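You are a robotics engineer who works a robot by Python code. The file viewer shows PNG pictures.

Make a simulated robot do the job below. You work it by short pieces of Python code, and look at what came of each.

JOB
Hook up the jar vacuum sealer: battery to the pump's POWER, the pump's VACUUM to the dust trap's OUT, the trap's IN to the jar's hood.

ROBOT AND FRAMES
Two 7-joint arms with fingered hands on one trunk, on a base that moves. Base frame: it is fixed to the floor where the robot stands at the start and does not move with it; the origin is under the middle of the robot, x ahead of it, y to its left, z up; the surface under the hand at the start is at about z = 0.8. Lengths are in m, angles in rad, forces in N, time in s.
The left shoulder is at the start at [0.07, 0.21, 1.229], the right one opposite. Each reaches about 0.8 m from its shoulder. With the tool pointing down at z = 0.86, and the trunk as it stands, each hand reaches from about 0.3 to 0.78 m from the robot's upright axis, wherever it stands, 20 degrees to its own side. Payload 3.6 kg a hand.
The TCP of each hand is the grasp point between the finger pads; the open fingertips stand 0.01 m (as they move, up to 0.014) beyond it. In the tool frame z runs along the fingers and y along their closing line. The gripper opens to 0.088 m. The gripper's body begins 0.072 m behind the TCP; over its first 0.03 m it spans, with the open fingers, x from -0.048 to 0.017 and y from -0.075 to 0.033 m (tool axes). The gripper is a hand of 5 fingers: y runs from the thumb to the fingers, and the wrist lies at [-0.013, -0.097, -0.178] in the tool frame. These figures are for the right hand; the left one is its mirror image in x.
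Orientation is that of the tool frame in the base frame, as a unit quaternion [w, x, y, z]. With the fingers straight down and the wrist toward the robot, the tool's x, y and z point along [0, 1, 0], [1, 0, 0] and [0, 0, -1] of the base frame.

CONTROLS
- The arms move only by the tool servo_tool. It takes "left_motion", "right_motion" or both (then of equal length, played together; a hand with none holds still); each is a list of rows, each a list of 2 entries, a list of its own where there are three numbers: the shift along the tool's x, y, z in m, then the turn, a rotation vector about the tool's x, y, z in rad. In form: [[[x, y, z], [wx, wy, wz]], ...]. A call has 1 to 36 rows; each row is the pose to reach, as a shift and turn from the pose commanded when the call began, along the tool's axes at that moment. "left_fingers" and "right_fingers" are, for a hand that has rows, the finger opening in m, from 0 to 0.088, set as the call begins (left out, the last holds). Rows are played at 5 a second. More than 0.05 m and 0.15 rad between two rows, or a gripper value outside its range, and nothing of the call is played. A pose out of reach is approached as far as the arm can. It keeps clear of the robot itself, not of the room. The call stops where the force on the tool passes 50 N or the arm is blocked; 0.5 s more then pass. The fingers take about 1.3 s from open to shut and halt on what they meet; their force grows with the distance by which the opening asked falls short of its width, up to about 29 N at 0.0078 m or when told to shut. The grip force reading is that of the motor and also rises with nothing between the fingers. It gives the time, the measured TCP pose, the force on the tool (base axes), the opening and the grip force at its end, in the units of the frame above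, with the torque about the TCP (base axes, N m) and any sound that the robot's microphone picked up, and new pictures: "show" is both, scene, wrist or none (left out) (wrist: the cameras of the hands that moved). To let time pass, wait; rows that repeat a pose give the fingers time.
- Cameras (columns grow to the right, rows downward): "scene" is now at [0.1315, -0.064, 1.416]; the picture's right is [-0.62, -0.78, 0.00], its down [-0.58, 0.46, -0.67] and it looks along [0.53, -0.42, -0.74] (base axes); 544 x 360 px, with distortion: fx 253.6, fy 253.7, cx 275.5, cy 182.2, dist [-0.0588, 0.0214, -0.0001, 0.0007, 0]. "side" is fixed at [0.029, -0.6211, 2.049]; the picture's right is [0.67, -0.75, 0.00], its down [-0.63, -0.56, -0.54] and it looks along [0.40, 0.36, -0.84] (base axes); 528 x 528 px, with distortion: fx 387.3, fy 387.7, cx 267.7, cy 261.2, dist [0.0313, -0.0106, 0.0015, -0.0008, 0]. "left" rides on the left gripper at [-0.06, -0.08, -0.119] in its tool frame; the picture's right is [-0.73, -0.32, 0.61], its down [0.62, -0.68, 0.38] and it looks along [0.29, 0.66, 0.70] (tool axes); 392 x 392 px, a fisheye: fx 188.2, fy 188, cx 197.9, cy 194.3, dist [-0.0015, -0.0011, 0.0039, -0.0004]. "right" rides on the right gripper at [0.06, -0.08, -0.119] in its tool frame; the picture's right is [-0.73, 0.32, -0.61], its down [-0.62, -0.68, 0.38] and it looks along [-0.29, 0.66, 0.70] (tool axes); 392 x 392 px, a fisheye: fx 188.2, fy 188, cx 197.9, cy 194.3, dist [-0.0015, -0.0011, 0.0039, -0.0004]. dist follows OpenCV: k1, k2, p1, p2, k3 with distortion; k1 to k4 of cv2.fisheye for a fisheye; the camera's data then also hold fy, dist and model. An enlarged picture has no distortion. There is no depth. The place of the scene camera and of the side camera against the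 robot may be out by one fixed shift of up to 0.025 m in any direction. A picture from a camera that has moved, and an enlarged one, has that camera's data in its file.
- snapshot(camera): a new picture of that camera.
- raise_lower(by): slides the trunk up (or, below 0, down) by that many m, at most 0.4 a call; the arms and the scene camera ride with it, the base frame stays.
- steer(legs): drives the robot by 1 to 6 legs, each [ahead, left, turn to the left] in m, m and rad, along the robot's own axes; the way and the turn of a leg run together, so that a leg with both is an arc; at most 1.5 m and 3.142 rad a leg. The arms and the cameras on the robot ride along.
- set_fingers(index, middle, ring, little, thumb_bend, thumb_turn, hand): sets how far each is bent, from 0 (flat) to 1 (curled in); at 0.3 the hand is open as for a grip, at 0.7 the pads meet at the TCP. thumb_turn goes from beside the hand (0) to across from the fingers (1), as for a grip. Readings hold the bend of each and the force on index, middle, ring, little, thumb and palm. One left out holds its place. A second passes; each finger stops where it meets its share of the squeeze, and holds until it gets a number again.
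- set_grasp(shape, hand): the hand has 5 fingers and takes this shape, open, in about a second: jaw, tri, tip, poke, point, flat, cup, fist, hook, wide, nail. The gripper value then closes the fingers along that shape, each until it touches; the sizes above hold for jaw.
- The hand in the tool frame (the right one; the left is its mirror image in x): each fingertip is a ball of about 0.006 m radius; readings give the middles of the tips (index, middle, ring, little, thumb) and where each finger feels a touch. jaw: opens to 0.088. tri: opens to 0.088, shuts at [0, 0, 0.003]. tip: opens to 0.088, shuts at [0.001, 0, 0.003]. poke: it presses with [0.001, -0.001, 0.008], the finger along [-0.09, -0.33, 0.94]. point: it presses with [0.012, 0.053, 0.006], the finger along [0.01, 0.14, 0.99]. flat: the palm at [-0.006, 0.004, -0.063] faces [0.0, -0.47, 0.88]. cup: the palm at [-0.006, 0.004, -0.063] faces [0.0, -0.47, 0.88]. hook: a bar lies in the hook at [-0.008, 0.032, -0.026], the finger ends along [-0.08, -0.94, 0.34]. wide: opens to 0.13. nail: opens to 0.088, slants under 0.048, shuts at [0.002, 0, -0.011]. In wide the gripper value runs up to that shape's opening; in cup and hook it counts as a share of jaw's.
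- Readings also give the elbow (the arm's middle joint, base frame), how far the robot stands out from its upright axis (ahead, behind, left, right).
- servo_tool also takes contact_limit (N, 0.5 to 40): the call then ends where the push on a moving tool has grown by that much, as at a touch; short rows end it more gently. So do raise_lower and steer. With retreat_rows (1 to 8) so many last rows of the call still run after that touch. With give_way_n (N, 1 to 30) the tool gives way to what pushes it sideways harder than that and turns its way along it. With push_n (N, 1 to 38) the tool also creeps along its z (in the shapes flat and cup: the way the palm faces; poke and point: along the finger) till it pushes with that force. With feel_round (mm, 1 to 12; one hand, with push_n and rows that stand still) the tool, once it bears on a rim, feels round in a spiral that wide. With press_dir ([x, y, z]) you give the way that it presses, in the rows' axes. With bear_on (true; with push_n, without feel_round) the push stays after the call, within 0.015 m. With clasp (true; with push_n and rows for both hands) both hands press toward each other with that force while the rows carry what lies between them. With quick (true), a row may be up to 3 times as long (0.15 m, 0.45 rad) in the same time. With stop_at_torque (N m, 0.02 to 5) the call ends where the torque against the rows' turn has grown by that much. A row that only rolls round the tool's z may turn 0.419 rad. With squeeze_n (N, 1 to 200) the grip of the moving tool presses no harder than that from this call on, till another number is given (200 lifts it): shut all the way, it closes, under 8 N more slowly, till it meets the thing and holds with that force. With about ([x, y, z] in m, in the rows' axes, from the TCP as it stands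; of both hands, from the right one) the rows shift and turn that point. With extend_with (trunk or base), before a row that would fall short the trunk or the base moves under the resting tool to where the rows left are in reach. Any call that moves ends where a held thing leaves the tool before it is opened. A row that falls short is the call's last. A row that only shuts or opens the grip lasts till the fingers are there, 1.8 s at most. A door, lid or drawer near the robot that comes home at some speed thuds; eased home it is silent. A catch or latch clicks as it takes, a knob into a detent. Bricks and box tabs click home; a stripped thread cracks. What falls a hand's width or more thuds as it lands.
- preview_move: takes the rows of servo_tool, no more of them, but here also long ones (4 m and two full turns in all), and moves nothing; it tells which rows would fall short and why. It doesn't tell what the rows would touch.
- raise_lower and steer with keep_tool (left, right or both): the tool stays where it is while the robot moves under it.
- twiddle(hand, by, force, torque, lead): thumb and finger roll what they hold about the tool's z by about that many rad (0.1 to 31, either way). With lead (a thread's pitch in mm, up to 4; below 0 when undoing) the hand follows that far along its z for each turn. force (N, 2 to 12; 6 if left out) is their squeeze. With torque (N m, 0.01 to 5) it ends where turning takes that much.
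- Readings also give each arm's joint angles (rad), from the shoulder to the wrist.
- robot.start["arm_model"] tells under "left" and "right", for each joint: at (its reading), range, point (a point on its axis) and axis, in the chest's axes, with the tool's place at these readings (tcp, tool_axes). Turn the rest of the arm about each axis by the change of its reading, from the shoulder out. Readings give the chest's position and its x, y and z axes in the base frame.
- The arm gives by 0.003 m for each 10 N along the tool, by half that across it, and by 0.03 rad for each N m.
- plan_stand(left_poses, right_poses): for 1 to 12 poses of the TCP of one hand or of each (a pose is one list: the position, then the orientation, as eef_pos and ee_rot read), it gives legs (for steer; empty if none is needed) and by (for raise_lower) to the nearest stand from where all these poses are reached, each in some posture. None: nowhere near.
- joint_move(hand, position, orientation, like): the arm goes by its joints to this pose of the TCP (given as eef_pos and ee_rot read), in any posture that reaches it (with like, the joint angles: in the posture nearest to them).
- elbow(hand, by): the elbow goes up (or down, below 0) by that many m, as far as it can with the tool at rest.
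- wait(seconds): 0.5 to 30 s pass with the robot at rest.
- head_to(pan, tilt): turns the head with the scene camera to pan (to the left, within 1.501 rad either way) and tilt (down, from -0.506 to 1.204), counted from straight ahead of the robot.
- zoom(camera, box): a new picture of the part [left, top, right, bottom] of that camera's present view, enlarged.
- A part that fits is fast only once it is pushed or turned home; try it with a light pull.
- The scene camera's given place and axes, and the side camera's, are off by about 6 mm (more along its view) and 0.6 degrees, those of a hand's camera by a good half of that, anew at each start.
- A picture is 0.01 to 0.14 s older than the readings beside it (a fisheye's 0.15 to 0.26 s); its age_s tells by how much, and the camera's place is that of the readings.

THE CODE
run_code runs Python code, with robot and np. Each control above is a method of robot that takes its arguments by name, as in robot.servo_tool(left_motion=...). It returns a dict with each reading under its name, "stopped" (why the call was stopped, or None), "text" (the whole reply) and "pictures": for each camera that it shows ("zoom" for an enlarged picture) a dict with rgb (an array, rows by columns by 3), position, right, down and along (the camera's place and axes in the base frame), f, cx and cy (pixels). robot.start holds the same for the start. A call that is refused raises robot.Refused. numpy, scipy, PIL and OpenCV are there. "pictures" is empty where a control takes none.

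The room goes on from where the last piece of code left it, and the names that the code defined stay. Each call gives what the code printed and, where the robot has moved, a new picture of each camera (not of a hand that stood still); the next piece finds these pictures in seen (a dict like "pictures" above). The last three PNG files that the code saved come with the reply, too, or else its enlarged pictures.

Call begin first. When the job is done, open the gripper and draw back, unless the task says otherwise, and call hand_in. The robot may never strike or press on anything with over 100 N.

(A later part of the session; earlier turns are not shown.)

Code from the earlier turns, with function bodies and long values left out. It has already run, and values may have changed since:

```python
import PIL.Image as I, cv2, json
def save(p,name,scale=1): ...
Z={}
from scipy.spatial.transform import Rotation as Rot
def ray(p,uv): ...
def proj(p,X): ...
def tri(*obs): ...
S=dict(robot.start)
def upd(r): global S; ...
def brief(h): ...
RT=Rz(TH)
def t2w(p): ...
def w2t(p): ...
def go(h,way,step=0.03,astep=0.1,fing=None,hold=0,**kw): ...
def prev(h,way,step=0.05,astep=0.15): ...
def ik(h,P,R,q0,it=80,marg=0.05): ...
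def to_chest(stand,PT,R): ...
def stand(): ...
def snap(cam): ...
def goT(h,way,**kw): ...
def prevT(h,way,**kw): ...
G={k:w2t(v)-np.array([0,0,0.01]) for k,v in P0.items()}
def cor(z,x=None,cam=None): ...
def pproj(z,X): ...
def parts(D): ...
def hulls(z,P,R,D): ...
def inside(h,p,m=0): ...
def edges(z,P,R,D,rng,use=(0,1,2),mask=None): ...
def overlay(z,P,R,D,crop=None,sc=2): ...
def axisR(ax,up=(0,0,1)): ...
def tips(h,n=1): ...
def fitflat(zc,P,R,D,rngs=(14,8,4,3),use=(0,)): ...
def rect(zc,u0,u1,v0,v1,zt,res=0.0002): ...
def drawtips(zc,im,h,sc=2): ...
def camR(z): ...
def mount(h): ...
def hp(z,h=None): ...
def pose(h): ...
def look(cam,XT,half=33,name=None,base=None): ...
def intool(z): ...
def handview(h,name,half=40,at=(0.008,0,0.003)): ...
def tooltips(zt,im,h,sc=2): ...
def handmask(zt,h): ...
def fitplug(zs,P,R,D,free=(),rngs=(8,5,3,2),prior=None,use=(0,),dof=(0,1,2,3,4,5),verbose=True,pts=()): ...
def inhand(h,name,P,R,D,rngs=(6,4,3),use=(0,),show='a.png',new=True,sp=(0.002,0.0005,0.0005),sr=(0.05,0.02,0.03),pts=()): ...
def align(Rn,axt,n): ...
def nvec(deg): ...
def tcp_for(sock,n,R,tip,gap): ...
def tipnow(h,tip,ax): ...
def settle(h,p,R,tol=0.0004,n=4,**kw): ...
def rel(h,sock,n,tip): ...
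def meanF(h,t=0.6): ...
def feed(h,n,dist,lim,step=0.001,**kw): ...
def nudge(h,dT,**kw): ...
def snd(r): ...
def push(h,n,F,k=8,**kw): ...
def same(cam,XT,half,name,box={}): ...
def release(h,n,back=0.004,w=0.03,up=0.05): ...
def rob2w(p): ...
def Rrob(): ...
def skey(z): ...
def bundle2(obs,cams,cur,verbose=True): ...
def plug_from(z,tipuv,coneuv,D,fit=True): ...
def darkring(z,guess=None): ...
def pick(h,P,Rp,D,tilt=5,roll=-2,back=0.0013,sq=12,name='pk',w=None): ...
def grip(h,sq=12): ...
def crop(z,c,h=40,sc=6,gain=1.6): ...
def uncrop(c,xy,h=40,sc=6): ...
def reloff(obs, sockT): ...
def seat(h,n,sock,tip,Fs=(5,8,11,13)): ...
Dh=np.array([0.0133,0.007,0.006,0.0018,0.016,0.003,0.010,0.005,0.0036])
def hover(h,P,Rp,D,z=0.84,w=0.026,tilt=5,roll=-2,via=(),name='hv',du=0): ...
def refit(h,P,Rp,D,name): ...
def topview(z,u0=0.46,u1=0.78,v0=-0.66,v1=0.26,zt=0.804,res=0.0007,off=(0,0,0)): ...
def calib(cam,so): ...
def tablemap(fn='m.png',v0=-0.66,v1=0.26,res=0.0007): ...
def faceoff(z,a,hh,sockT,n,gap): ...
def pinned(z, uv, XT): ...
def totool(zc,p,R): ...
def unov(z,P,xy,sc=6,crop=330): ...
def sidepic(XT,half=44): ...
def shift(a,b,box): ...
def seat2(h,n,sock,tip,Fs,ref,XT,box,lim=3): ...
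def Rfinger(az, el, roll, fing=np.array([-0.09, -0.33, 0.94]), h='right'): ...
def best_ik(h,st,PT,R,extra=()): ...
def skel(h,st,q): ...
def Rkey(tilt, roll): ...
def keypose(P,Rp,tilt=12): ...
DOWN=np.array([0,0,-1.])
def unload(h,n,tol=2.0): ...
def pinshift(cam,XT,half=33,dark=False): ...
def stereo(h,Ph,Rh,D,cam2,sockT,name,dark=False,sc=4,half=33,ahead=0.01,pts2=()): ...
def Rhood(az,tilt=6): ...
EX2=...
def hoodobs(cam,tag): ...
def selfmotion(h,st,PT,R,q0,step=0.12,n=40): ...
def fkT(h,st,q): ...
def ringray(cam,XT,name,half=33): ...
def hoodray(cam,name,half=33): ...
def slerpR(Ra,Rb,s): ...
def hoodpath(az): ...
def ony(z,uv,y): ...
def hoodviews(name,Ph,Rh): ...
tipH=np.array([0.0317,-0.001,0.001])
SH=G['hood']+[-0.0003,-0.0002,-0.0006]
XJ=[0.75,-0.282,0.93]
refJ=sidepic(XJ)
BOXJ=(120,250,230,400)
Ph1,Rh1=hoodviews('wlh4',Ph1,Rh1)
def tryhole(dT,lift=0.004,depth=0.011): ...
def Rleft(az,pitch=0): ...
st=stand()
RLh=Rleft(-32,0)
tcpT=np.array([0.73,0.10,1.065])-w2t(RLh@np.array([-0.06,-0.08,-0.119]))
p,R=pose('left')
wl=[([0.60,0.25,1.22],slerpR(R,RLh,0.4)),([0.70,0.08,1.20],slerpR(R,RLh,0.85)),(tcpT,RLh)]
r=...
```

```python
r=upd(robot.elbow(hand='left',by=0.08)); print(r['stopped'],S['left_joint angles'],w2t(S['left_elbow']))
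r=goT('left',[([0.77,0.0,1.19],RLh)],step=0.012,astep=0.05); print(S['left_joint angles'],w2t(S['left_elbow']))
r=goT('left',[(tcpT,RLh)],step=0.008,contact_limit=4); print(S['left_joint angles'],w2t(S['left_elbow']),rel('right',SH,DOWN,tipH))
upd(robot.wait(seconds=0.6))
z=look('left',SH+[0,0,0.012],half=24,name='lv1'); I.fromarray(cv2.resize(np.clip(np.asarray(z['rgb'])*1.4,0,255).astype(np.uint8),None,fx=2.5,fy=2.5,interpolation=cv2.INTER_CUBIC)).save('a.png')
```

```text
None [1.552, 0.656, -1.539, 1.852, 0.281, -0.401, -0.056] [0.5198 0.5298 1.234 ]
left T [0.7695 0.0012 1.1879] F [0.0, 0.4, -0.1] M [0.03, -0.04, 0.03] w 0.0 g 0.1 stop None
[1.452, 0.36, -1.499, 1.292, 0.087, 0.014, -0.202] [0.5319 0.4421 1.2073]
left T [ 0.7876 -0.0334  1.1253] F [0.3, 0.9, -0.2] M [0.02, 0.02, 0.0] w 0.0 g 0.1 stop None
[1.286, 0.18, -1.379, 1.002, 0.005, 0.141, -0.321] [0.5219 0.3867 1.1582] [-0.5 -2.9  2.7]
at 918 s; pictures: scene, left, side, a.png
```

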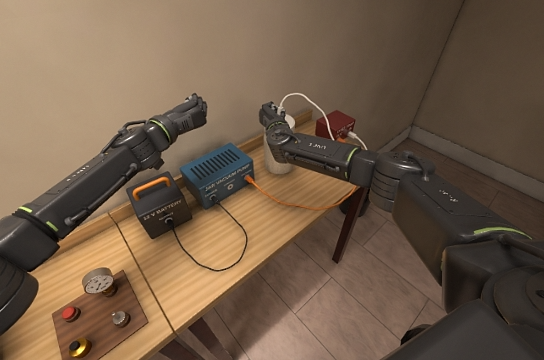

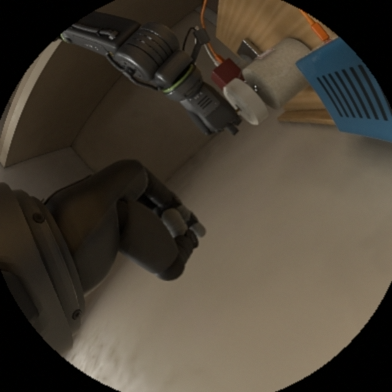

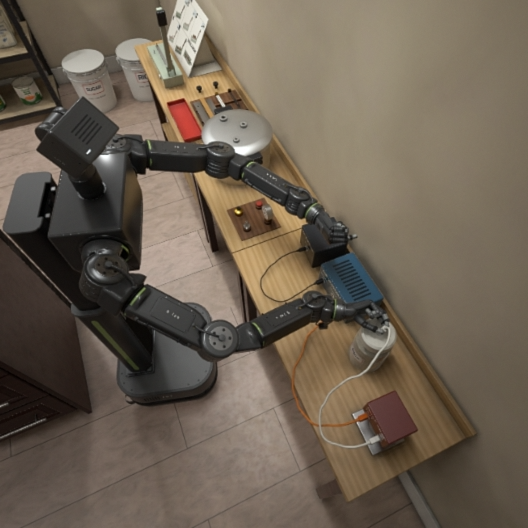

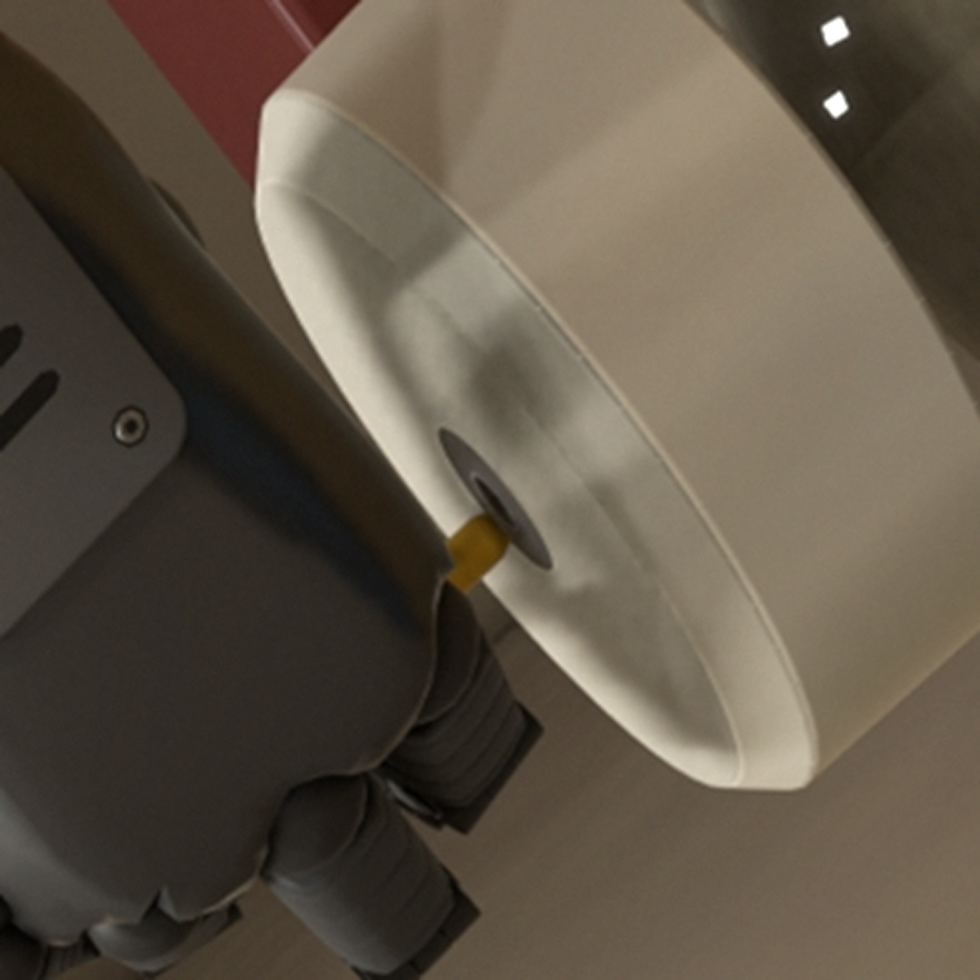

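```python
nudge('right',[-0.0025,0.0022,0.009]); upd(robot.wait(seconds=0.8)); print(rel('right',SH,DOWN,tipH))
z=look('right',SH+[0,0,-0.005],half=85,name='rv1'); I.fromarray(cv2.resize(np.clip(np.asarray(z['rgb'])*1.4,0,255).astype(np.uint8),None,fx=3,fy=3,interpolation=cv2.INTER_CUBIC)).save('b.png')
z=look('left',SH+[0,0,0.012],half=24,name='lv2'); I.fromarray(cv2.resize(np.clip(np.asarray(z['rgb'])*1.4,0,255).astype(np.uint8),None,fx=2.5,fy=2.5,interpolation=cv2.INTER_CUBIC)).save('a.png')
```

```text
[-9.3  1.  -0.2]
at 923 s; pictures: scene, right, side, b.png, a.png
```

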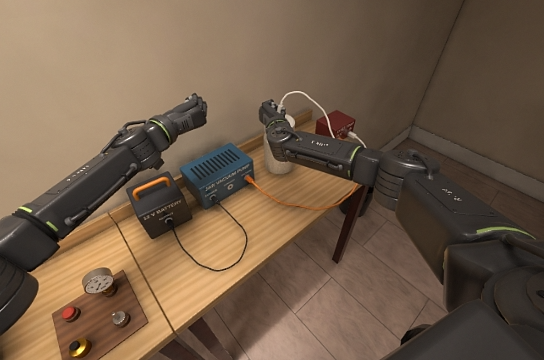

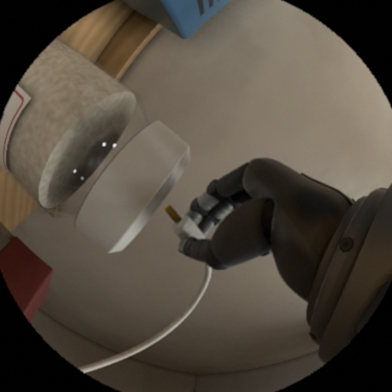

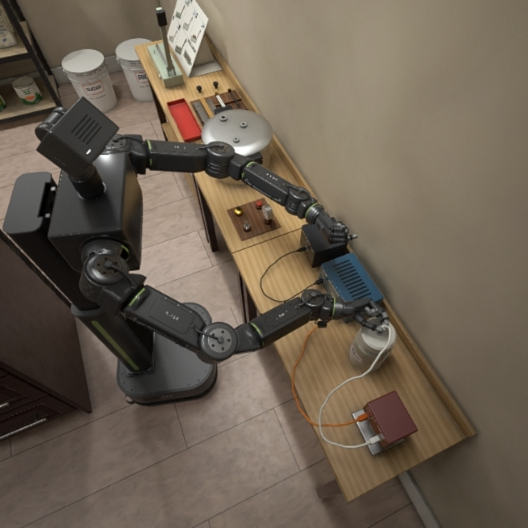

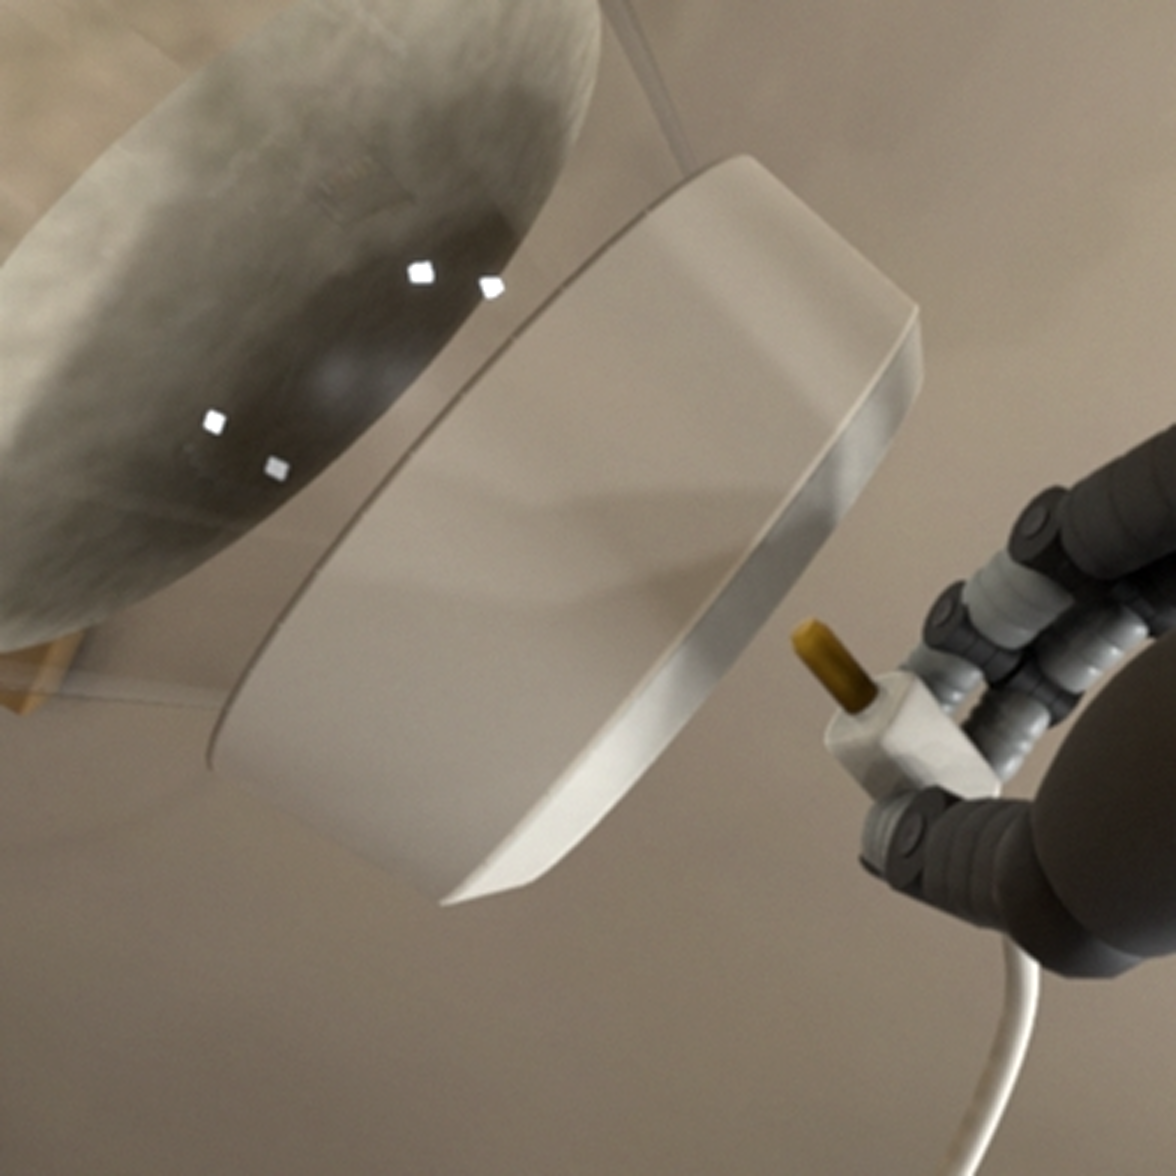

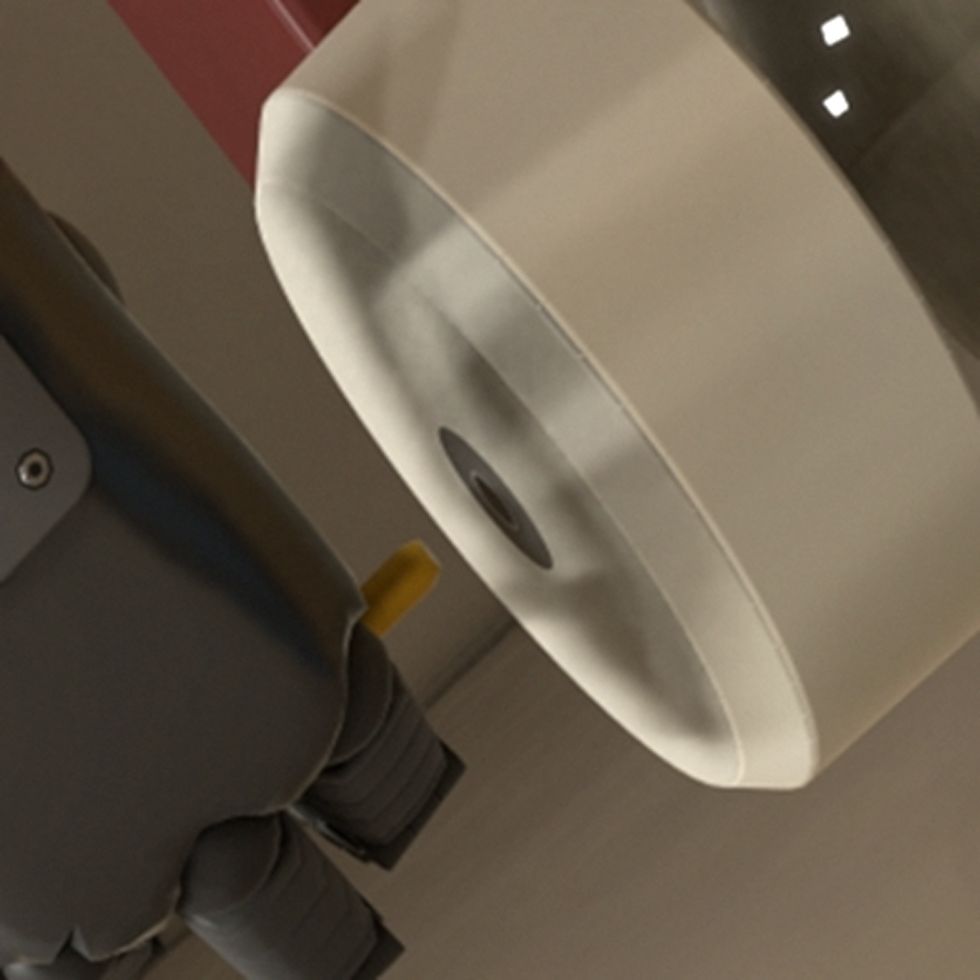

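```python
def azr(zc,uv):
    o,d=ray(zc,uv); d=w2t(d); return np.arctan2(d[1],d[0]),w2t(o)
def tipoff(zr,cornersR,tipR,zl,ringL,tipL):
    a1,o=azr(zr,cornersR[0]); a2,_=azr(zr,cornersR[1]); at,_=azr(zr,tipR); ac=(a1+a2)/2; dist=np.linalg.norm((G['hood']-o)[:2])
    print('hood radius',round(dist*np.sin(abs(a1-a2)/2),4),'centre miss',round(dist*(ac-np.arctan2(*(G['hood']-o)[1::-1]))*1000,1))
    A=[[-np.sin(ac),np.cos(ac)]]; b=[dist*(at-ac)]
    ac,o=azr(zl,ringL); at,_=azr(zl,tipL); dist=np.linalg.norm((G['hood']-o)[:2]); A.append([-np.sin(ac),np.cos(ac)]); b.append(dist*(at-ac))
    x=np.linalg.solve(A,b); print('lat',np.round(np.array(b)*1000,1),np.round(A,2).tolist(),'tip offset u,v mm',np.round(x*1000,1)); return x
u3=lambda xy,s:(np.array(xy)+0.5)/s-0.5
zr=cor(Z['rv1']); zl=cor(Z['lv2'])
x=tipoff(zr,[u3((918,308),3),u3((441,904),3)],u3((803,630),3),zl,u3((496,498),2.5),u3((430,553),2.5))
x=tipoff(zr,[u3((922,388),3),u3((533,882),3)],u3((803,630),3),zl,u3((496,498),2.5),u3((430,553),2.5))
zt=intool(Z['rv1']); tp_=ony(zt,u3((803,630),3),-0.001); bs_=ony(zt,u3((865,700),3),-0.001); print(tp_,bs_,np.linalg.norm(tp_-bs_),(tp_-bs_)/np.linalg.norm(tp_-bs_))
ax_=(tp_-bs_)/np.linalg.norm(tp_-bs_); R0_=align(Rh1,np.array([1.,0,0]),Rh1.T@ax_); R0_=align(Rh1,np.array([1.,0,0]),ax_); P0_=tp_-ax_*(Dh[0]+Dh[4])
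Ph2,Rh2=hoodviews('wlh6',P0_,R0_)
p,R=pose('right'); print('axis T',w2t(R@Rh2[:,0]), np.round(RT.T@R,3))
```

```text
hood radius 0.0498 centre miss 1.1
lat [ 4.  -0.8] [[0.58, 0.81], [1.0, 0.06]] tip offset u,v mm [-1.1  5.7]
hood radius 0.0424 centre miss 0.7
lat [ 4.4 -0.8] [[0.58, 0.81], [1.0, 0.06]] tip offset u,v mm [-1.1  6.2]
[ 0.0325 -0.001  -0.0073] [ 0.018 -0.001 -0.003] 0.015141226910466703 [ 0.9591  0.     -0.2831]
n [103] med res 0.5
in hand [ 0.0047 -0.0012  0.0016] [ 0.9525  0.0049 -0.3045] [ 0.0326 -0.001  -0.0073]
axis T [-0.1213  0.3166 -0.9408] [[-0.012  0.927  0.375]
 [ 0.034  0.375 -0.926]
 [-0.999  0.002 -0.036]]
at 923 s; pictures: a.png
```

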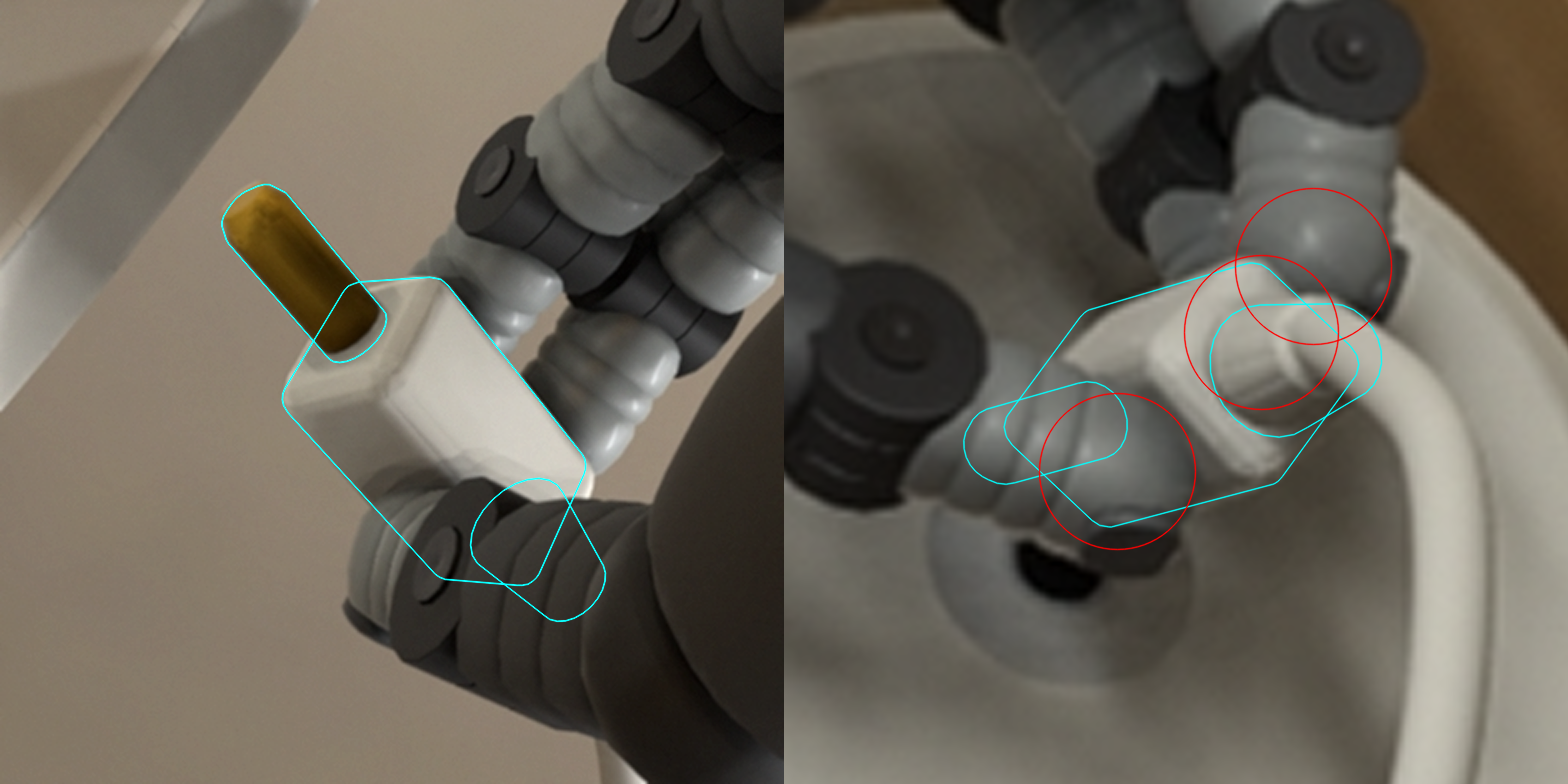

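```python
p,R=pose('right'); pT=w2t(p)
wz=[(pT+[0,0,0.02],R),([0.748,-0.282,1.06],Rhood(-45,2)),([0.747,-0.282,1.06],Rhood(-20,2))]
r=prevT('right',wz+[([0.747,-0.282,1.005],Rhood(-20,7))])
st=stand(); q=np.array(S['right_joint angles']); print(q)
for az in(-55,-45,-35,-25,-15,-5):
    Pm,Rm_=to_chest(st,[0.748,-0.282,1.04],Rhood(az,3)); q,e,mg=ik('right',Pm,Rm_,q); print(az,q.round(2),round(mg,2),skel('right',st,q)[1].round(2))
```

```text
every row is in reach
right fingertips at the last pose, as now bent (base frame): [[0.566, -0.565, 0.999], [0.567, -0.567, 1.013], [0.519, -0.535, 1.034], [0.516, -0.535, 1.044], [0.551, -0.58, 1.005]]
[ 1.084  0.614 -1.292  1.093 -0.52  -0.745  0.281]
-55 [ 1.04  0.72 -1.24  1.15 -0.63 -0.46  0.37] 0.96 [ 0.28 -0.2   1.12]
-45 [ 0.95  0.74 -1.05  1.12 -0.93 -0.18  0.55] 1.09 [ 0.26 -0.2   1.11]
-35 [ 0.75  0.58 -0.45  1.03 -1.2   0.3   0.38] 0.98 [ 0.26 -0.17  1.07]
-25 [ 0.8   0.54 -0.33  0.85 -1.09  0.61  0.15] 0.8 [ 0.28 -0.16  1.08]
-15 [ 0.98  0.51 -0.35  0.51 -0.98  0.93 -0.05] 0.48 [ 0.31 -0.16  1.11]
-5 [ 0.99  0.53 -0.4   0.51 -0.95  1.11 -0.04] 0.31 [ 0.31 -0.17  1.12]
at 923 s; pictures: scene, side
```

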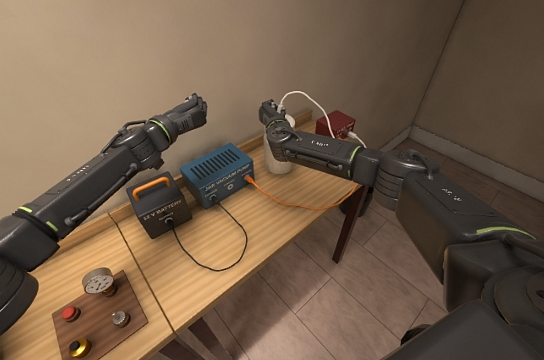

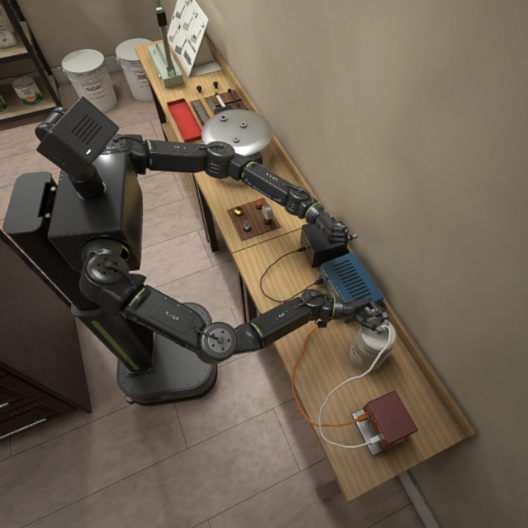

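```python
wz=[(pT+[0,0,0.02],R),([0.748,-0.282,1.06],Rhood(-45,2)),([0.747,-0.282,1.06],Rhood(-22,2))]
r=goT('right',wz,step=0.006,astep=0.035,contact_limit=4); print(S['right_joint angles'],S['right_finger forces'],meanF('right',1.0))
Ph3,Rh3=hoodviews('wlh7',Ph2,Rh2)
z=look('left',SH+[0,0,0.045],half=36,name='lv3'); I.fromarray(cv2.resize(np.clip(np.asarray(z['rgb'])*1.6,0,255).astype(np.uint8),None,fx=2.5,fy=2.5,interpolation=cv2.INTER_CUBIC)).save('b.png')
```

```text
right T [ 0.7475 -0.2825  1.0597] F [0.4, -0.2, -0.6] M [0.03, -0.01, -0.02] w 0.0104 g 14.0 stop None
[0.843, 0.597, -0.414, 0.881, -0.99, 0.634, 0.147] [7.1, 6.1, 0.1, 0.0, 13.2, 0.0] [ 0.  -0.2 -0.3]
n [108] med res 0.33
in hand [ 0.0032 -0.0013  0.0014] [ 0.9587  0.015  -0.2839] [ 0.0313 -0.0008 -0.0069]
at 930 s; pictures: scene, right, side, a.png, b.png
```

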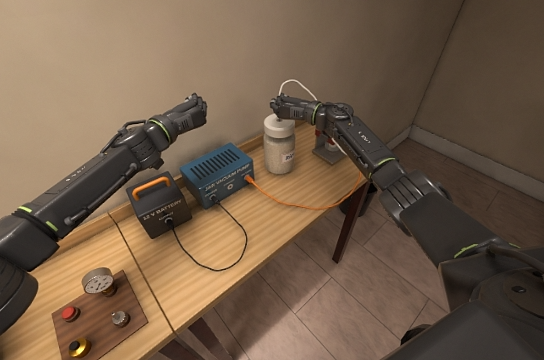

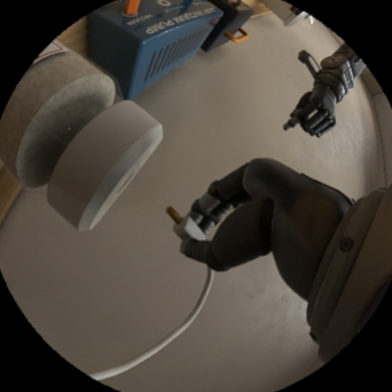

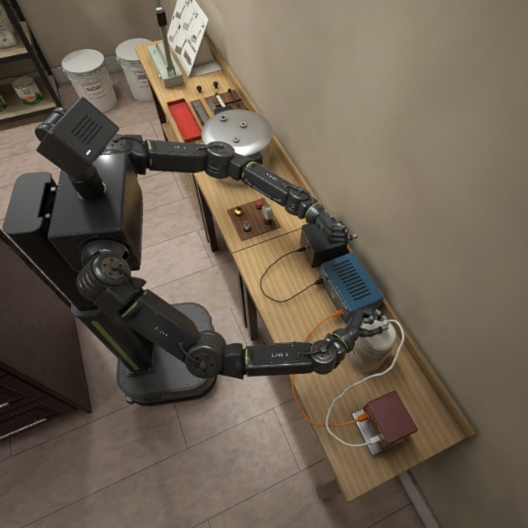

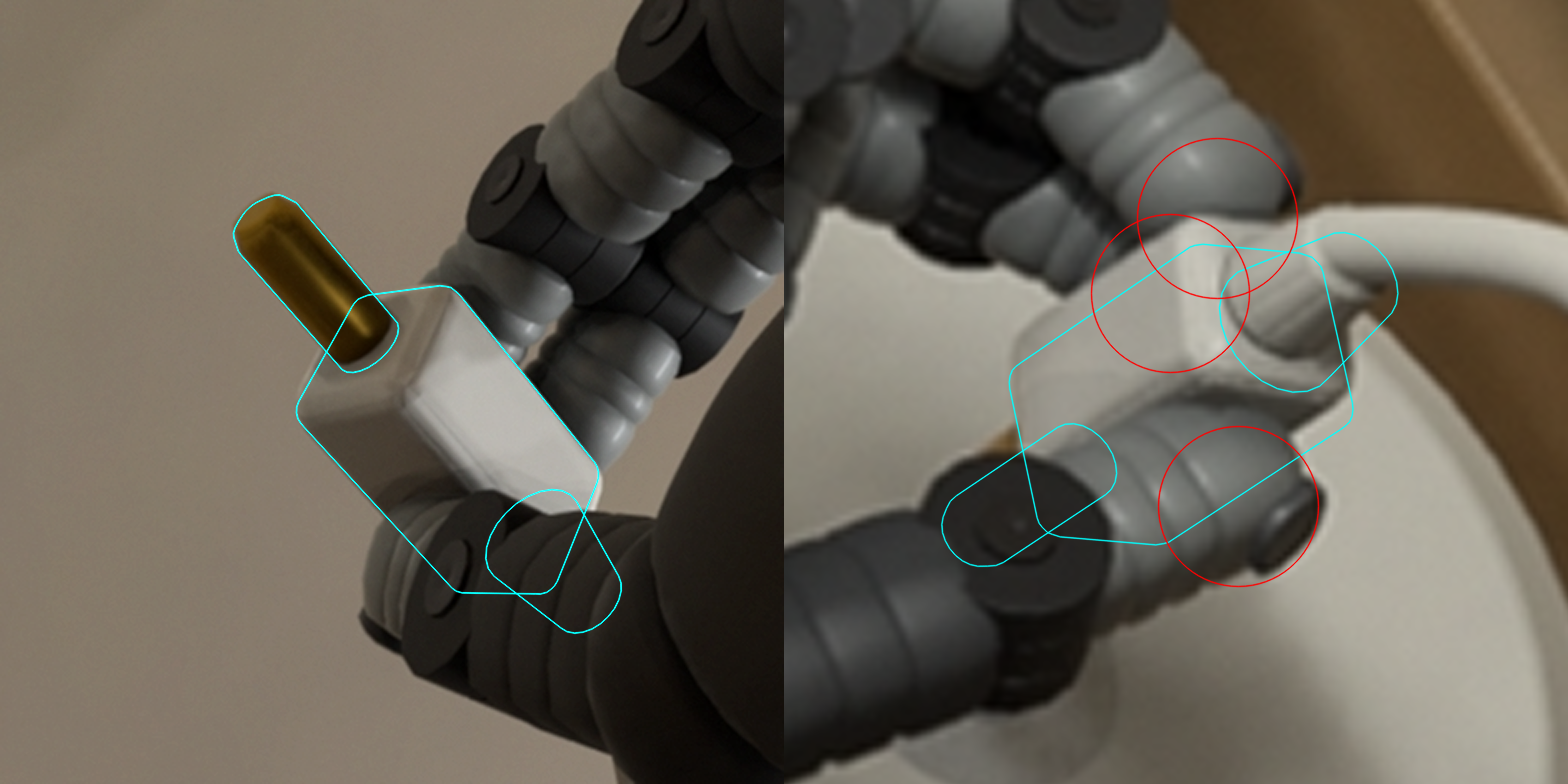

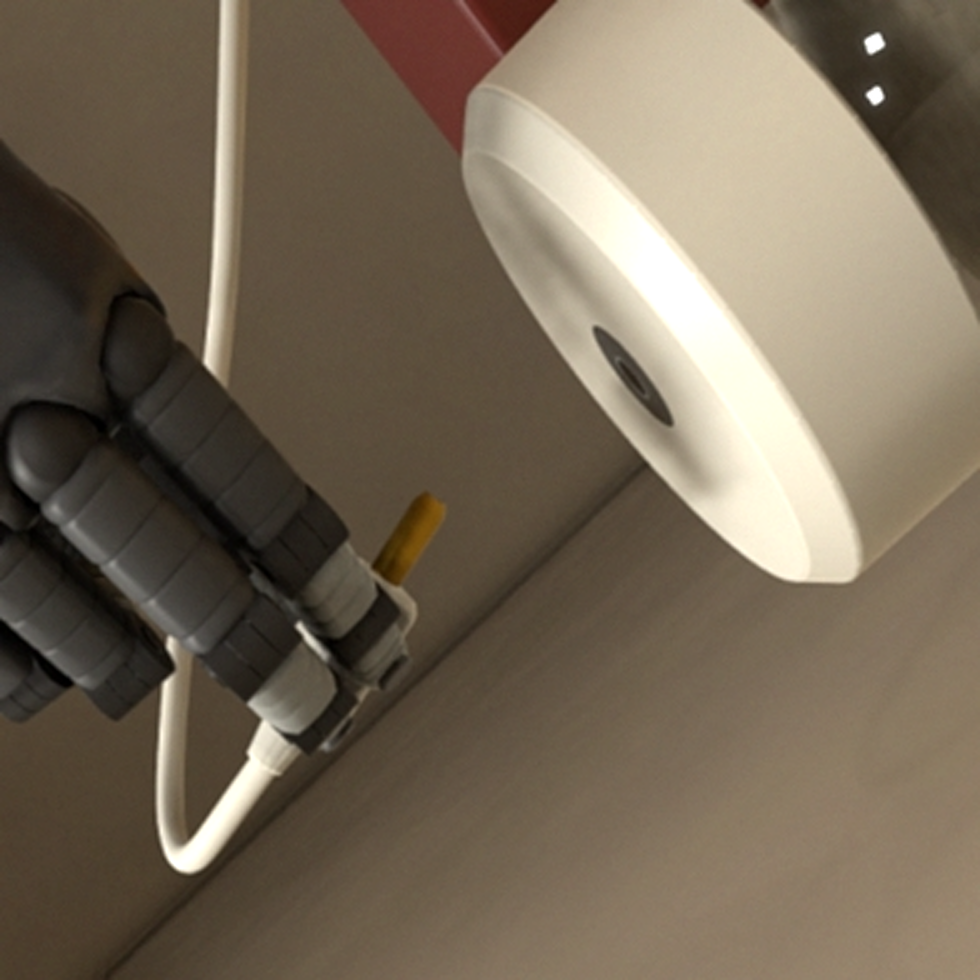

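```python
tipH=np.array([0.0308,0.0005,-0.005])
Rn=Rhood(-22,-7); pre=tcp_for(SH,DOWN,Rn,tipH,0.015)
r=prev('right',[(pre,Rn),(pre+[0,0,-0.03],Rn)])
r=go('right',[(pre,Rn)],step=0.004,astep=0.03,contact_limit=2.5); brief('right'); print(S['right_joint angles'],meanF('right',1.0),rel('right',SH,DOWN,tipH))
def three(tag,right=True):
    ims=[]
    z=look('left',SH+[0,0,0.008],half=20,name=tag+'l'); ims.append(cv2.resize(np.clip(np.asarray(z['rgb'])*1.5,0,255).astype(np.uint8),None,fx=2,fy=2,interpolation=cv2.INTER_CUBIC))
    z=look('scene',SH+[0,0,0.008],half=16,name=tag+'c'); ims.append(cv2.resize(np.clip(np.asarray(z['rgb'])*1.1,0,255).astype(np.uint8),None,fx=2,fy=2,interpolation=cv2.INTER_CUBIC))
    I.fromarray(ims[0]).save('a.png'); I.fromarray(ims[1]).save('b.png')
    if right:
        z=look('right',SH+[0,0,-0.005],half=85,name=tag+'r'); I.fromarray(cv2.resize(np.clip(np.asarray(z['rgb'])*1.4,0,255).astype(np.uint8),None,fx=3,fy=3,interpolation=cv2.INTER_CUBIC)).save('c.png')
three('t1')
```

```text
every row is in reach
right fingertips at the last pose, as now bent (base frame): [[0.57, -0.569, 1.007], [0.569, -0.567, 1.02], [0.52, -0.532, 1.026], [0.514, -0.53, 1.036], [0.553, -0.582, 1.014]]
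right T [ 0.7511 -0.2821  1.0424] F [0.3, 0.8, -1.2] M [0.01, -0.01, -0.05] w 0.0097 g 13.9 stop None
[0.841, 0.475, -0.241, 0.682, -0.887, 0.771, -0.244] [ 0.2 -0.2 -0.2] [-16.7   1.    0.3]
at 933 s; pictures: scene, right, side, a.png, b.png, c.png
```

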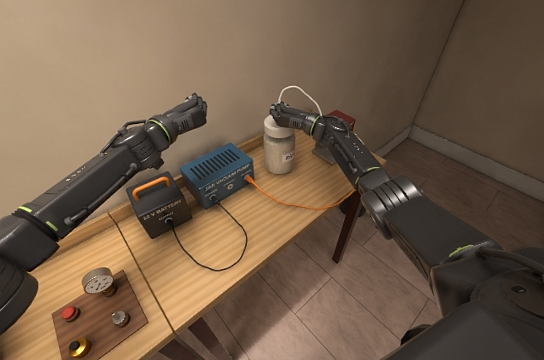

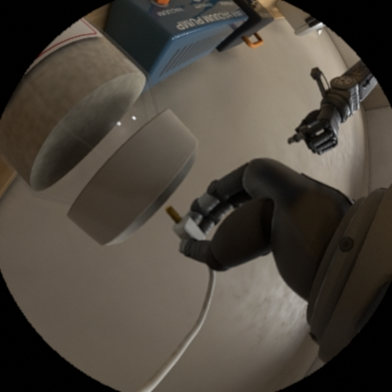

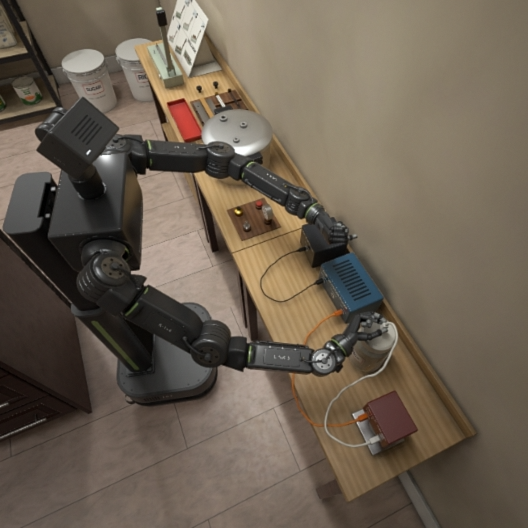

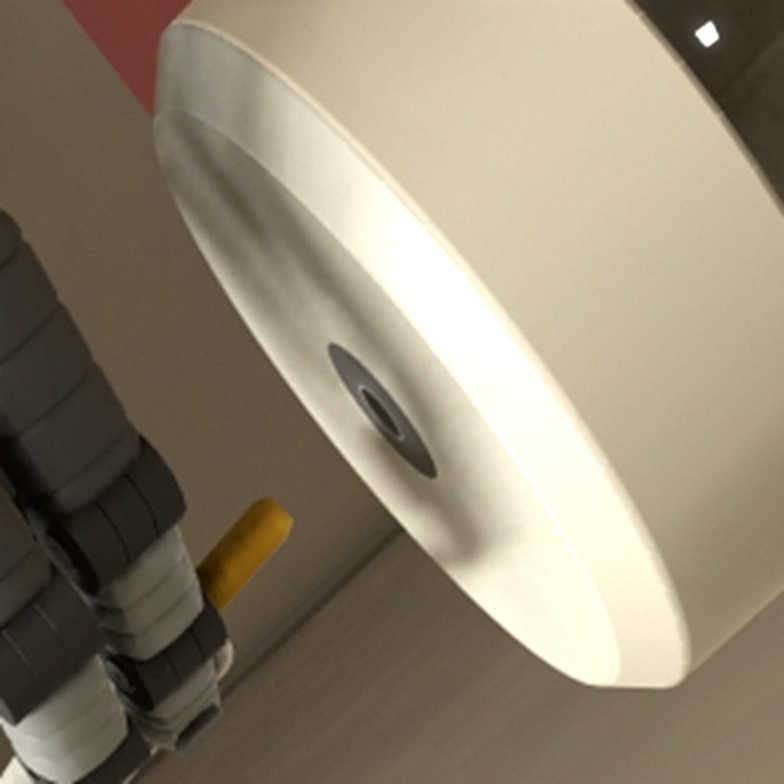

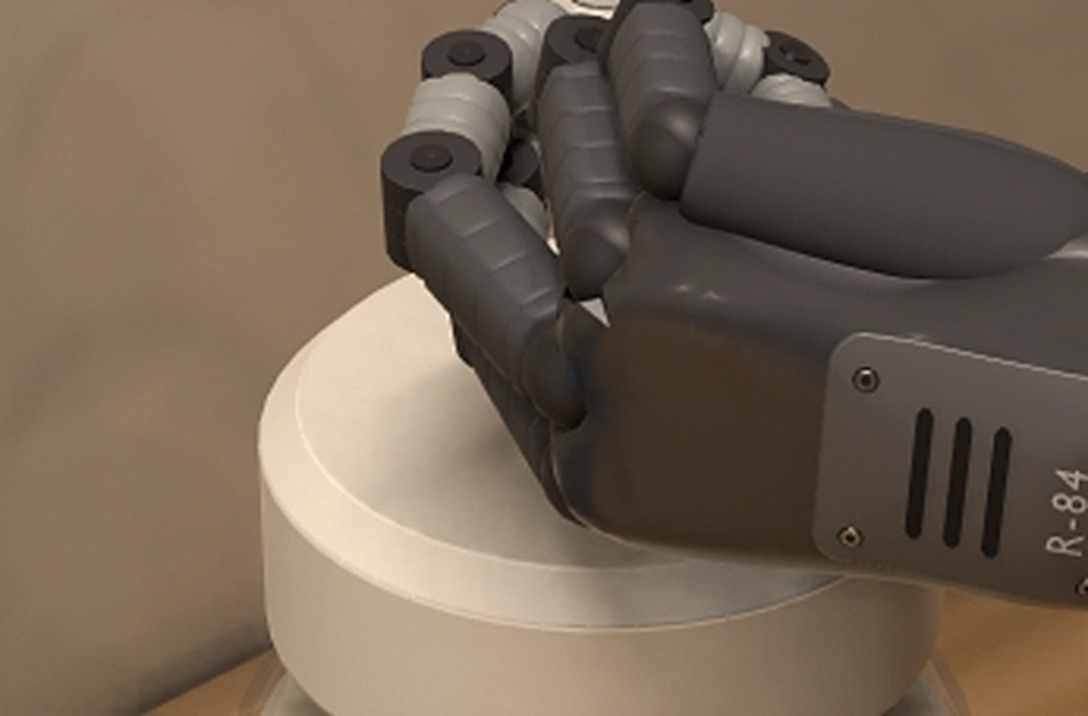

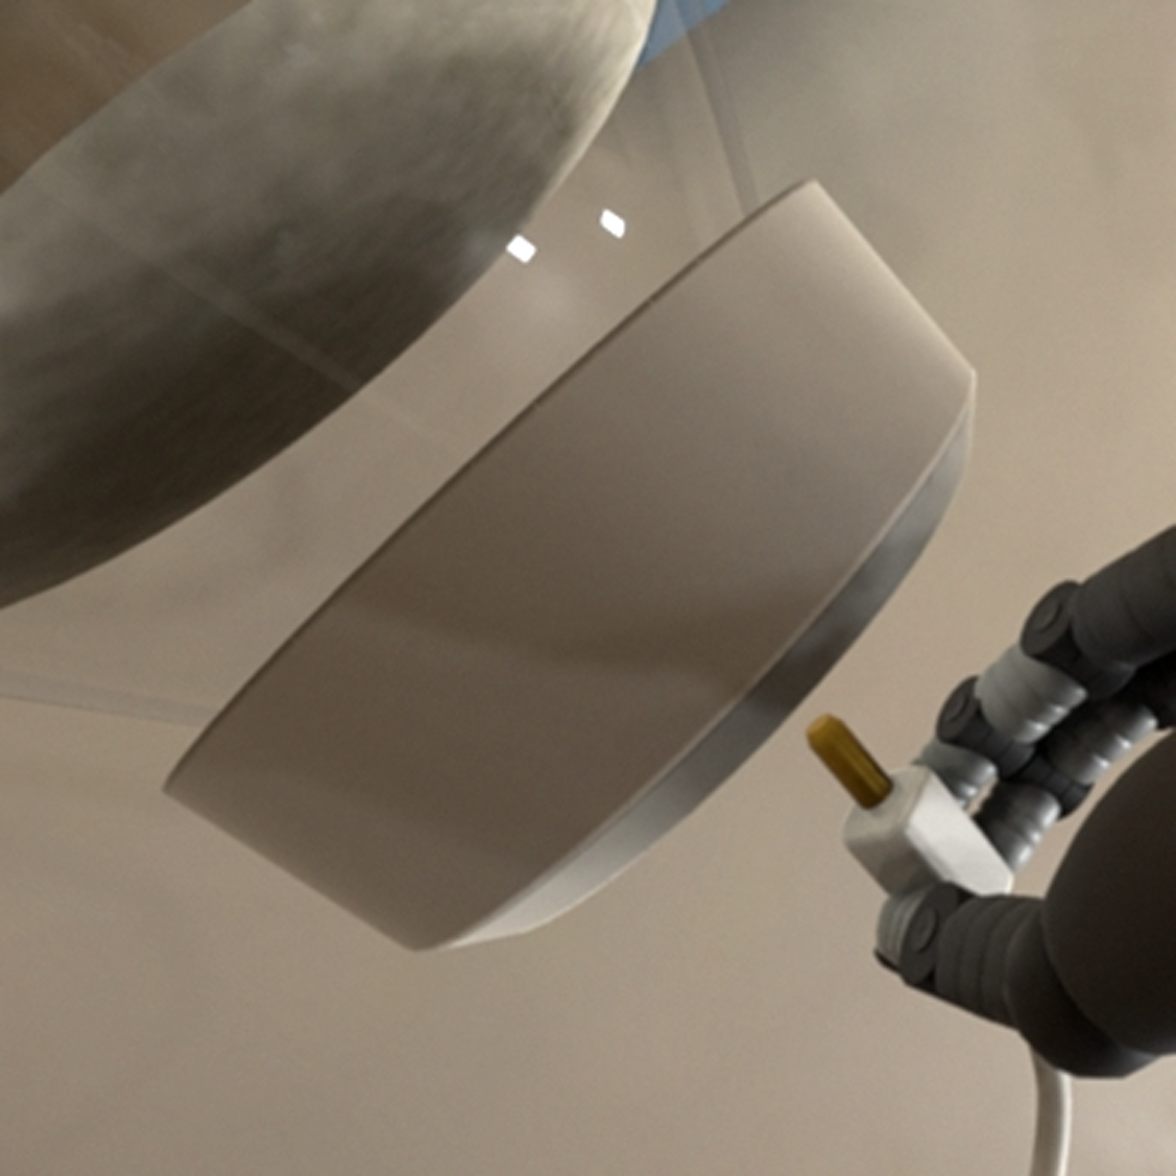

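```python
zr=cor(Z['t1r']); zl=cor(Z['t1l'])
x=tipoff(zr,[u3((974,372),3),u3((412,947),3)],u3((820,724),3),zl,u3((383,411),2),u3((282,509),2))
x=tipoff(zr,[u3((816,181),3),u3((165,793),3)],u3((820,724),3),zl,u3((383,411),2),u3((282,509),2))
p,R=hp(Z['t1r']); zlp=pinned(zl,u3((383,411),2),SH)
X_,res_=tri((zr,u3((820,724),3)),(zlp,u3((282,509),2))); print(w2t(X_)-SH,res_,R.T@(X_-p))
X2_,res_=tri((zr,u3((877,793),3)),(zlp,u3((209,593),2))); ax_=X_-X2_; print(w2t(ax_/np.linalg.norm(ax_)),res_)
```

```text
hood radius 0.0495 centre miss -0.2
lat [1.3 0. ] [[-0.23, 0.97], [1.0, 0.06]] tip offset u,v mm [-0.1  1.3]
hood radius 0.0498 centre miss -0.3
lat [1.5 0. ] [[-0.23, 0.97], [1.0, 0.06]] tip offset u,v mm [-0.1  1.5]
[-0.0001  0.0013  0.0162] [0.0, 0.0] [ 0.0312  0.0006 -0.0055]
[-0.0774  0.1228 -0.9894] [0.0006, 0.0006]
at 933 s; pictures: none, as the robot has not moved
```

```python
tipH=np.array([0.0312,0.0006,-0.0055]); XS=[0.75,-0.282,1.03]
s0=look('side',XS,half=44,name='s0'); p0,R0h=hp(Z['t1r'])
p,R=pose('right'); d=R.T@t2w([0.0001,-0.0014,-0.0132])
upd(robot.servo_tool(right_motion=[[(d*k/6).tolist(),[0,0,0]] for k in (1,2,3,4,5,6,6,6)],contact_limit=3)); print(S['stopped'],meanF('right',0.8),rel('right',SH,DOWN,tipH))
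s1=look('side',XS,half=44,name='s1'); zc=cor(s0); c=proj(zc,p0-R0h[:,2]*0.02+R0h[:,1]*0.02-R0h[:,0]*0.02); box=(int(c[0]-45),int(c[1]-45),int(c[0]+45),int(c[1]+35))
print('shift',shift(s0,s1,box),'expected',proj(zc,p0+t2w([0.0001,-0.0014,-0.0132]))-proj(zc,p0),'per mm v',proj(zc,p0+t2w([0,0.001,0]))-proj(zc,p0),'per mm u',proj(zc,p0+t2w([0.001,0,0]))-proj(zc,p0))
three('t2',right=False); save(s1,'b.png',2)
```

```text
None [ 0.   0.2 -0.5] [-2.8 -0.1 -0.6]
shift [-6.  14.2] expected [-5.4655 13.8936] per mm v [-1.1868 -1.8731] per mm u [ 1.8678 -0.804 ]
at 937 s; pictures: scene, right, side, a.png, b.png
```

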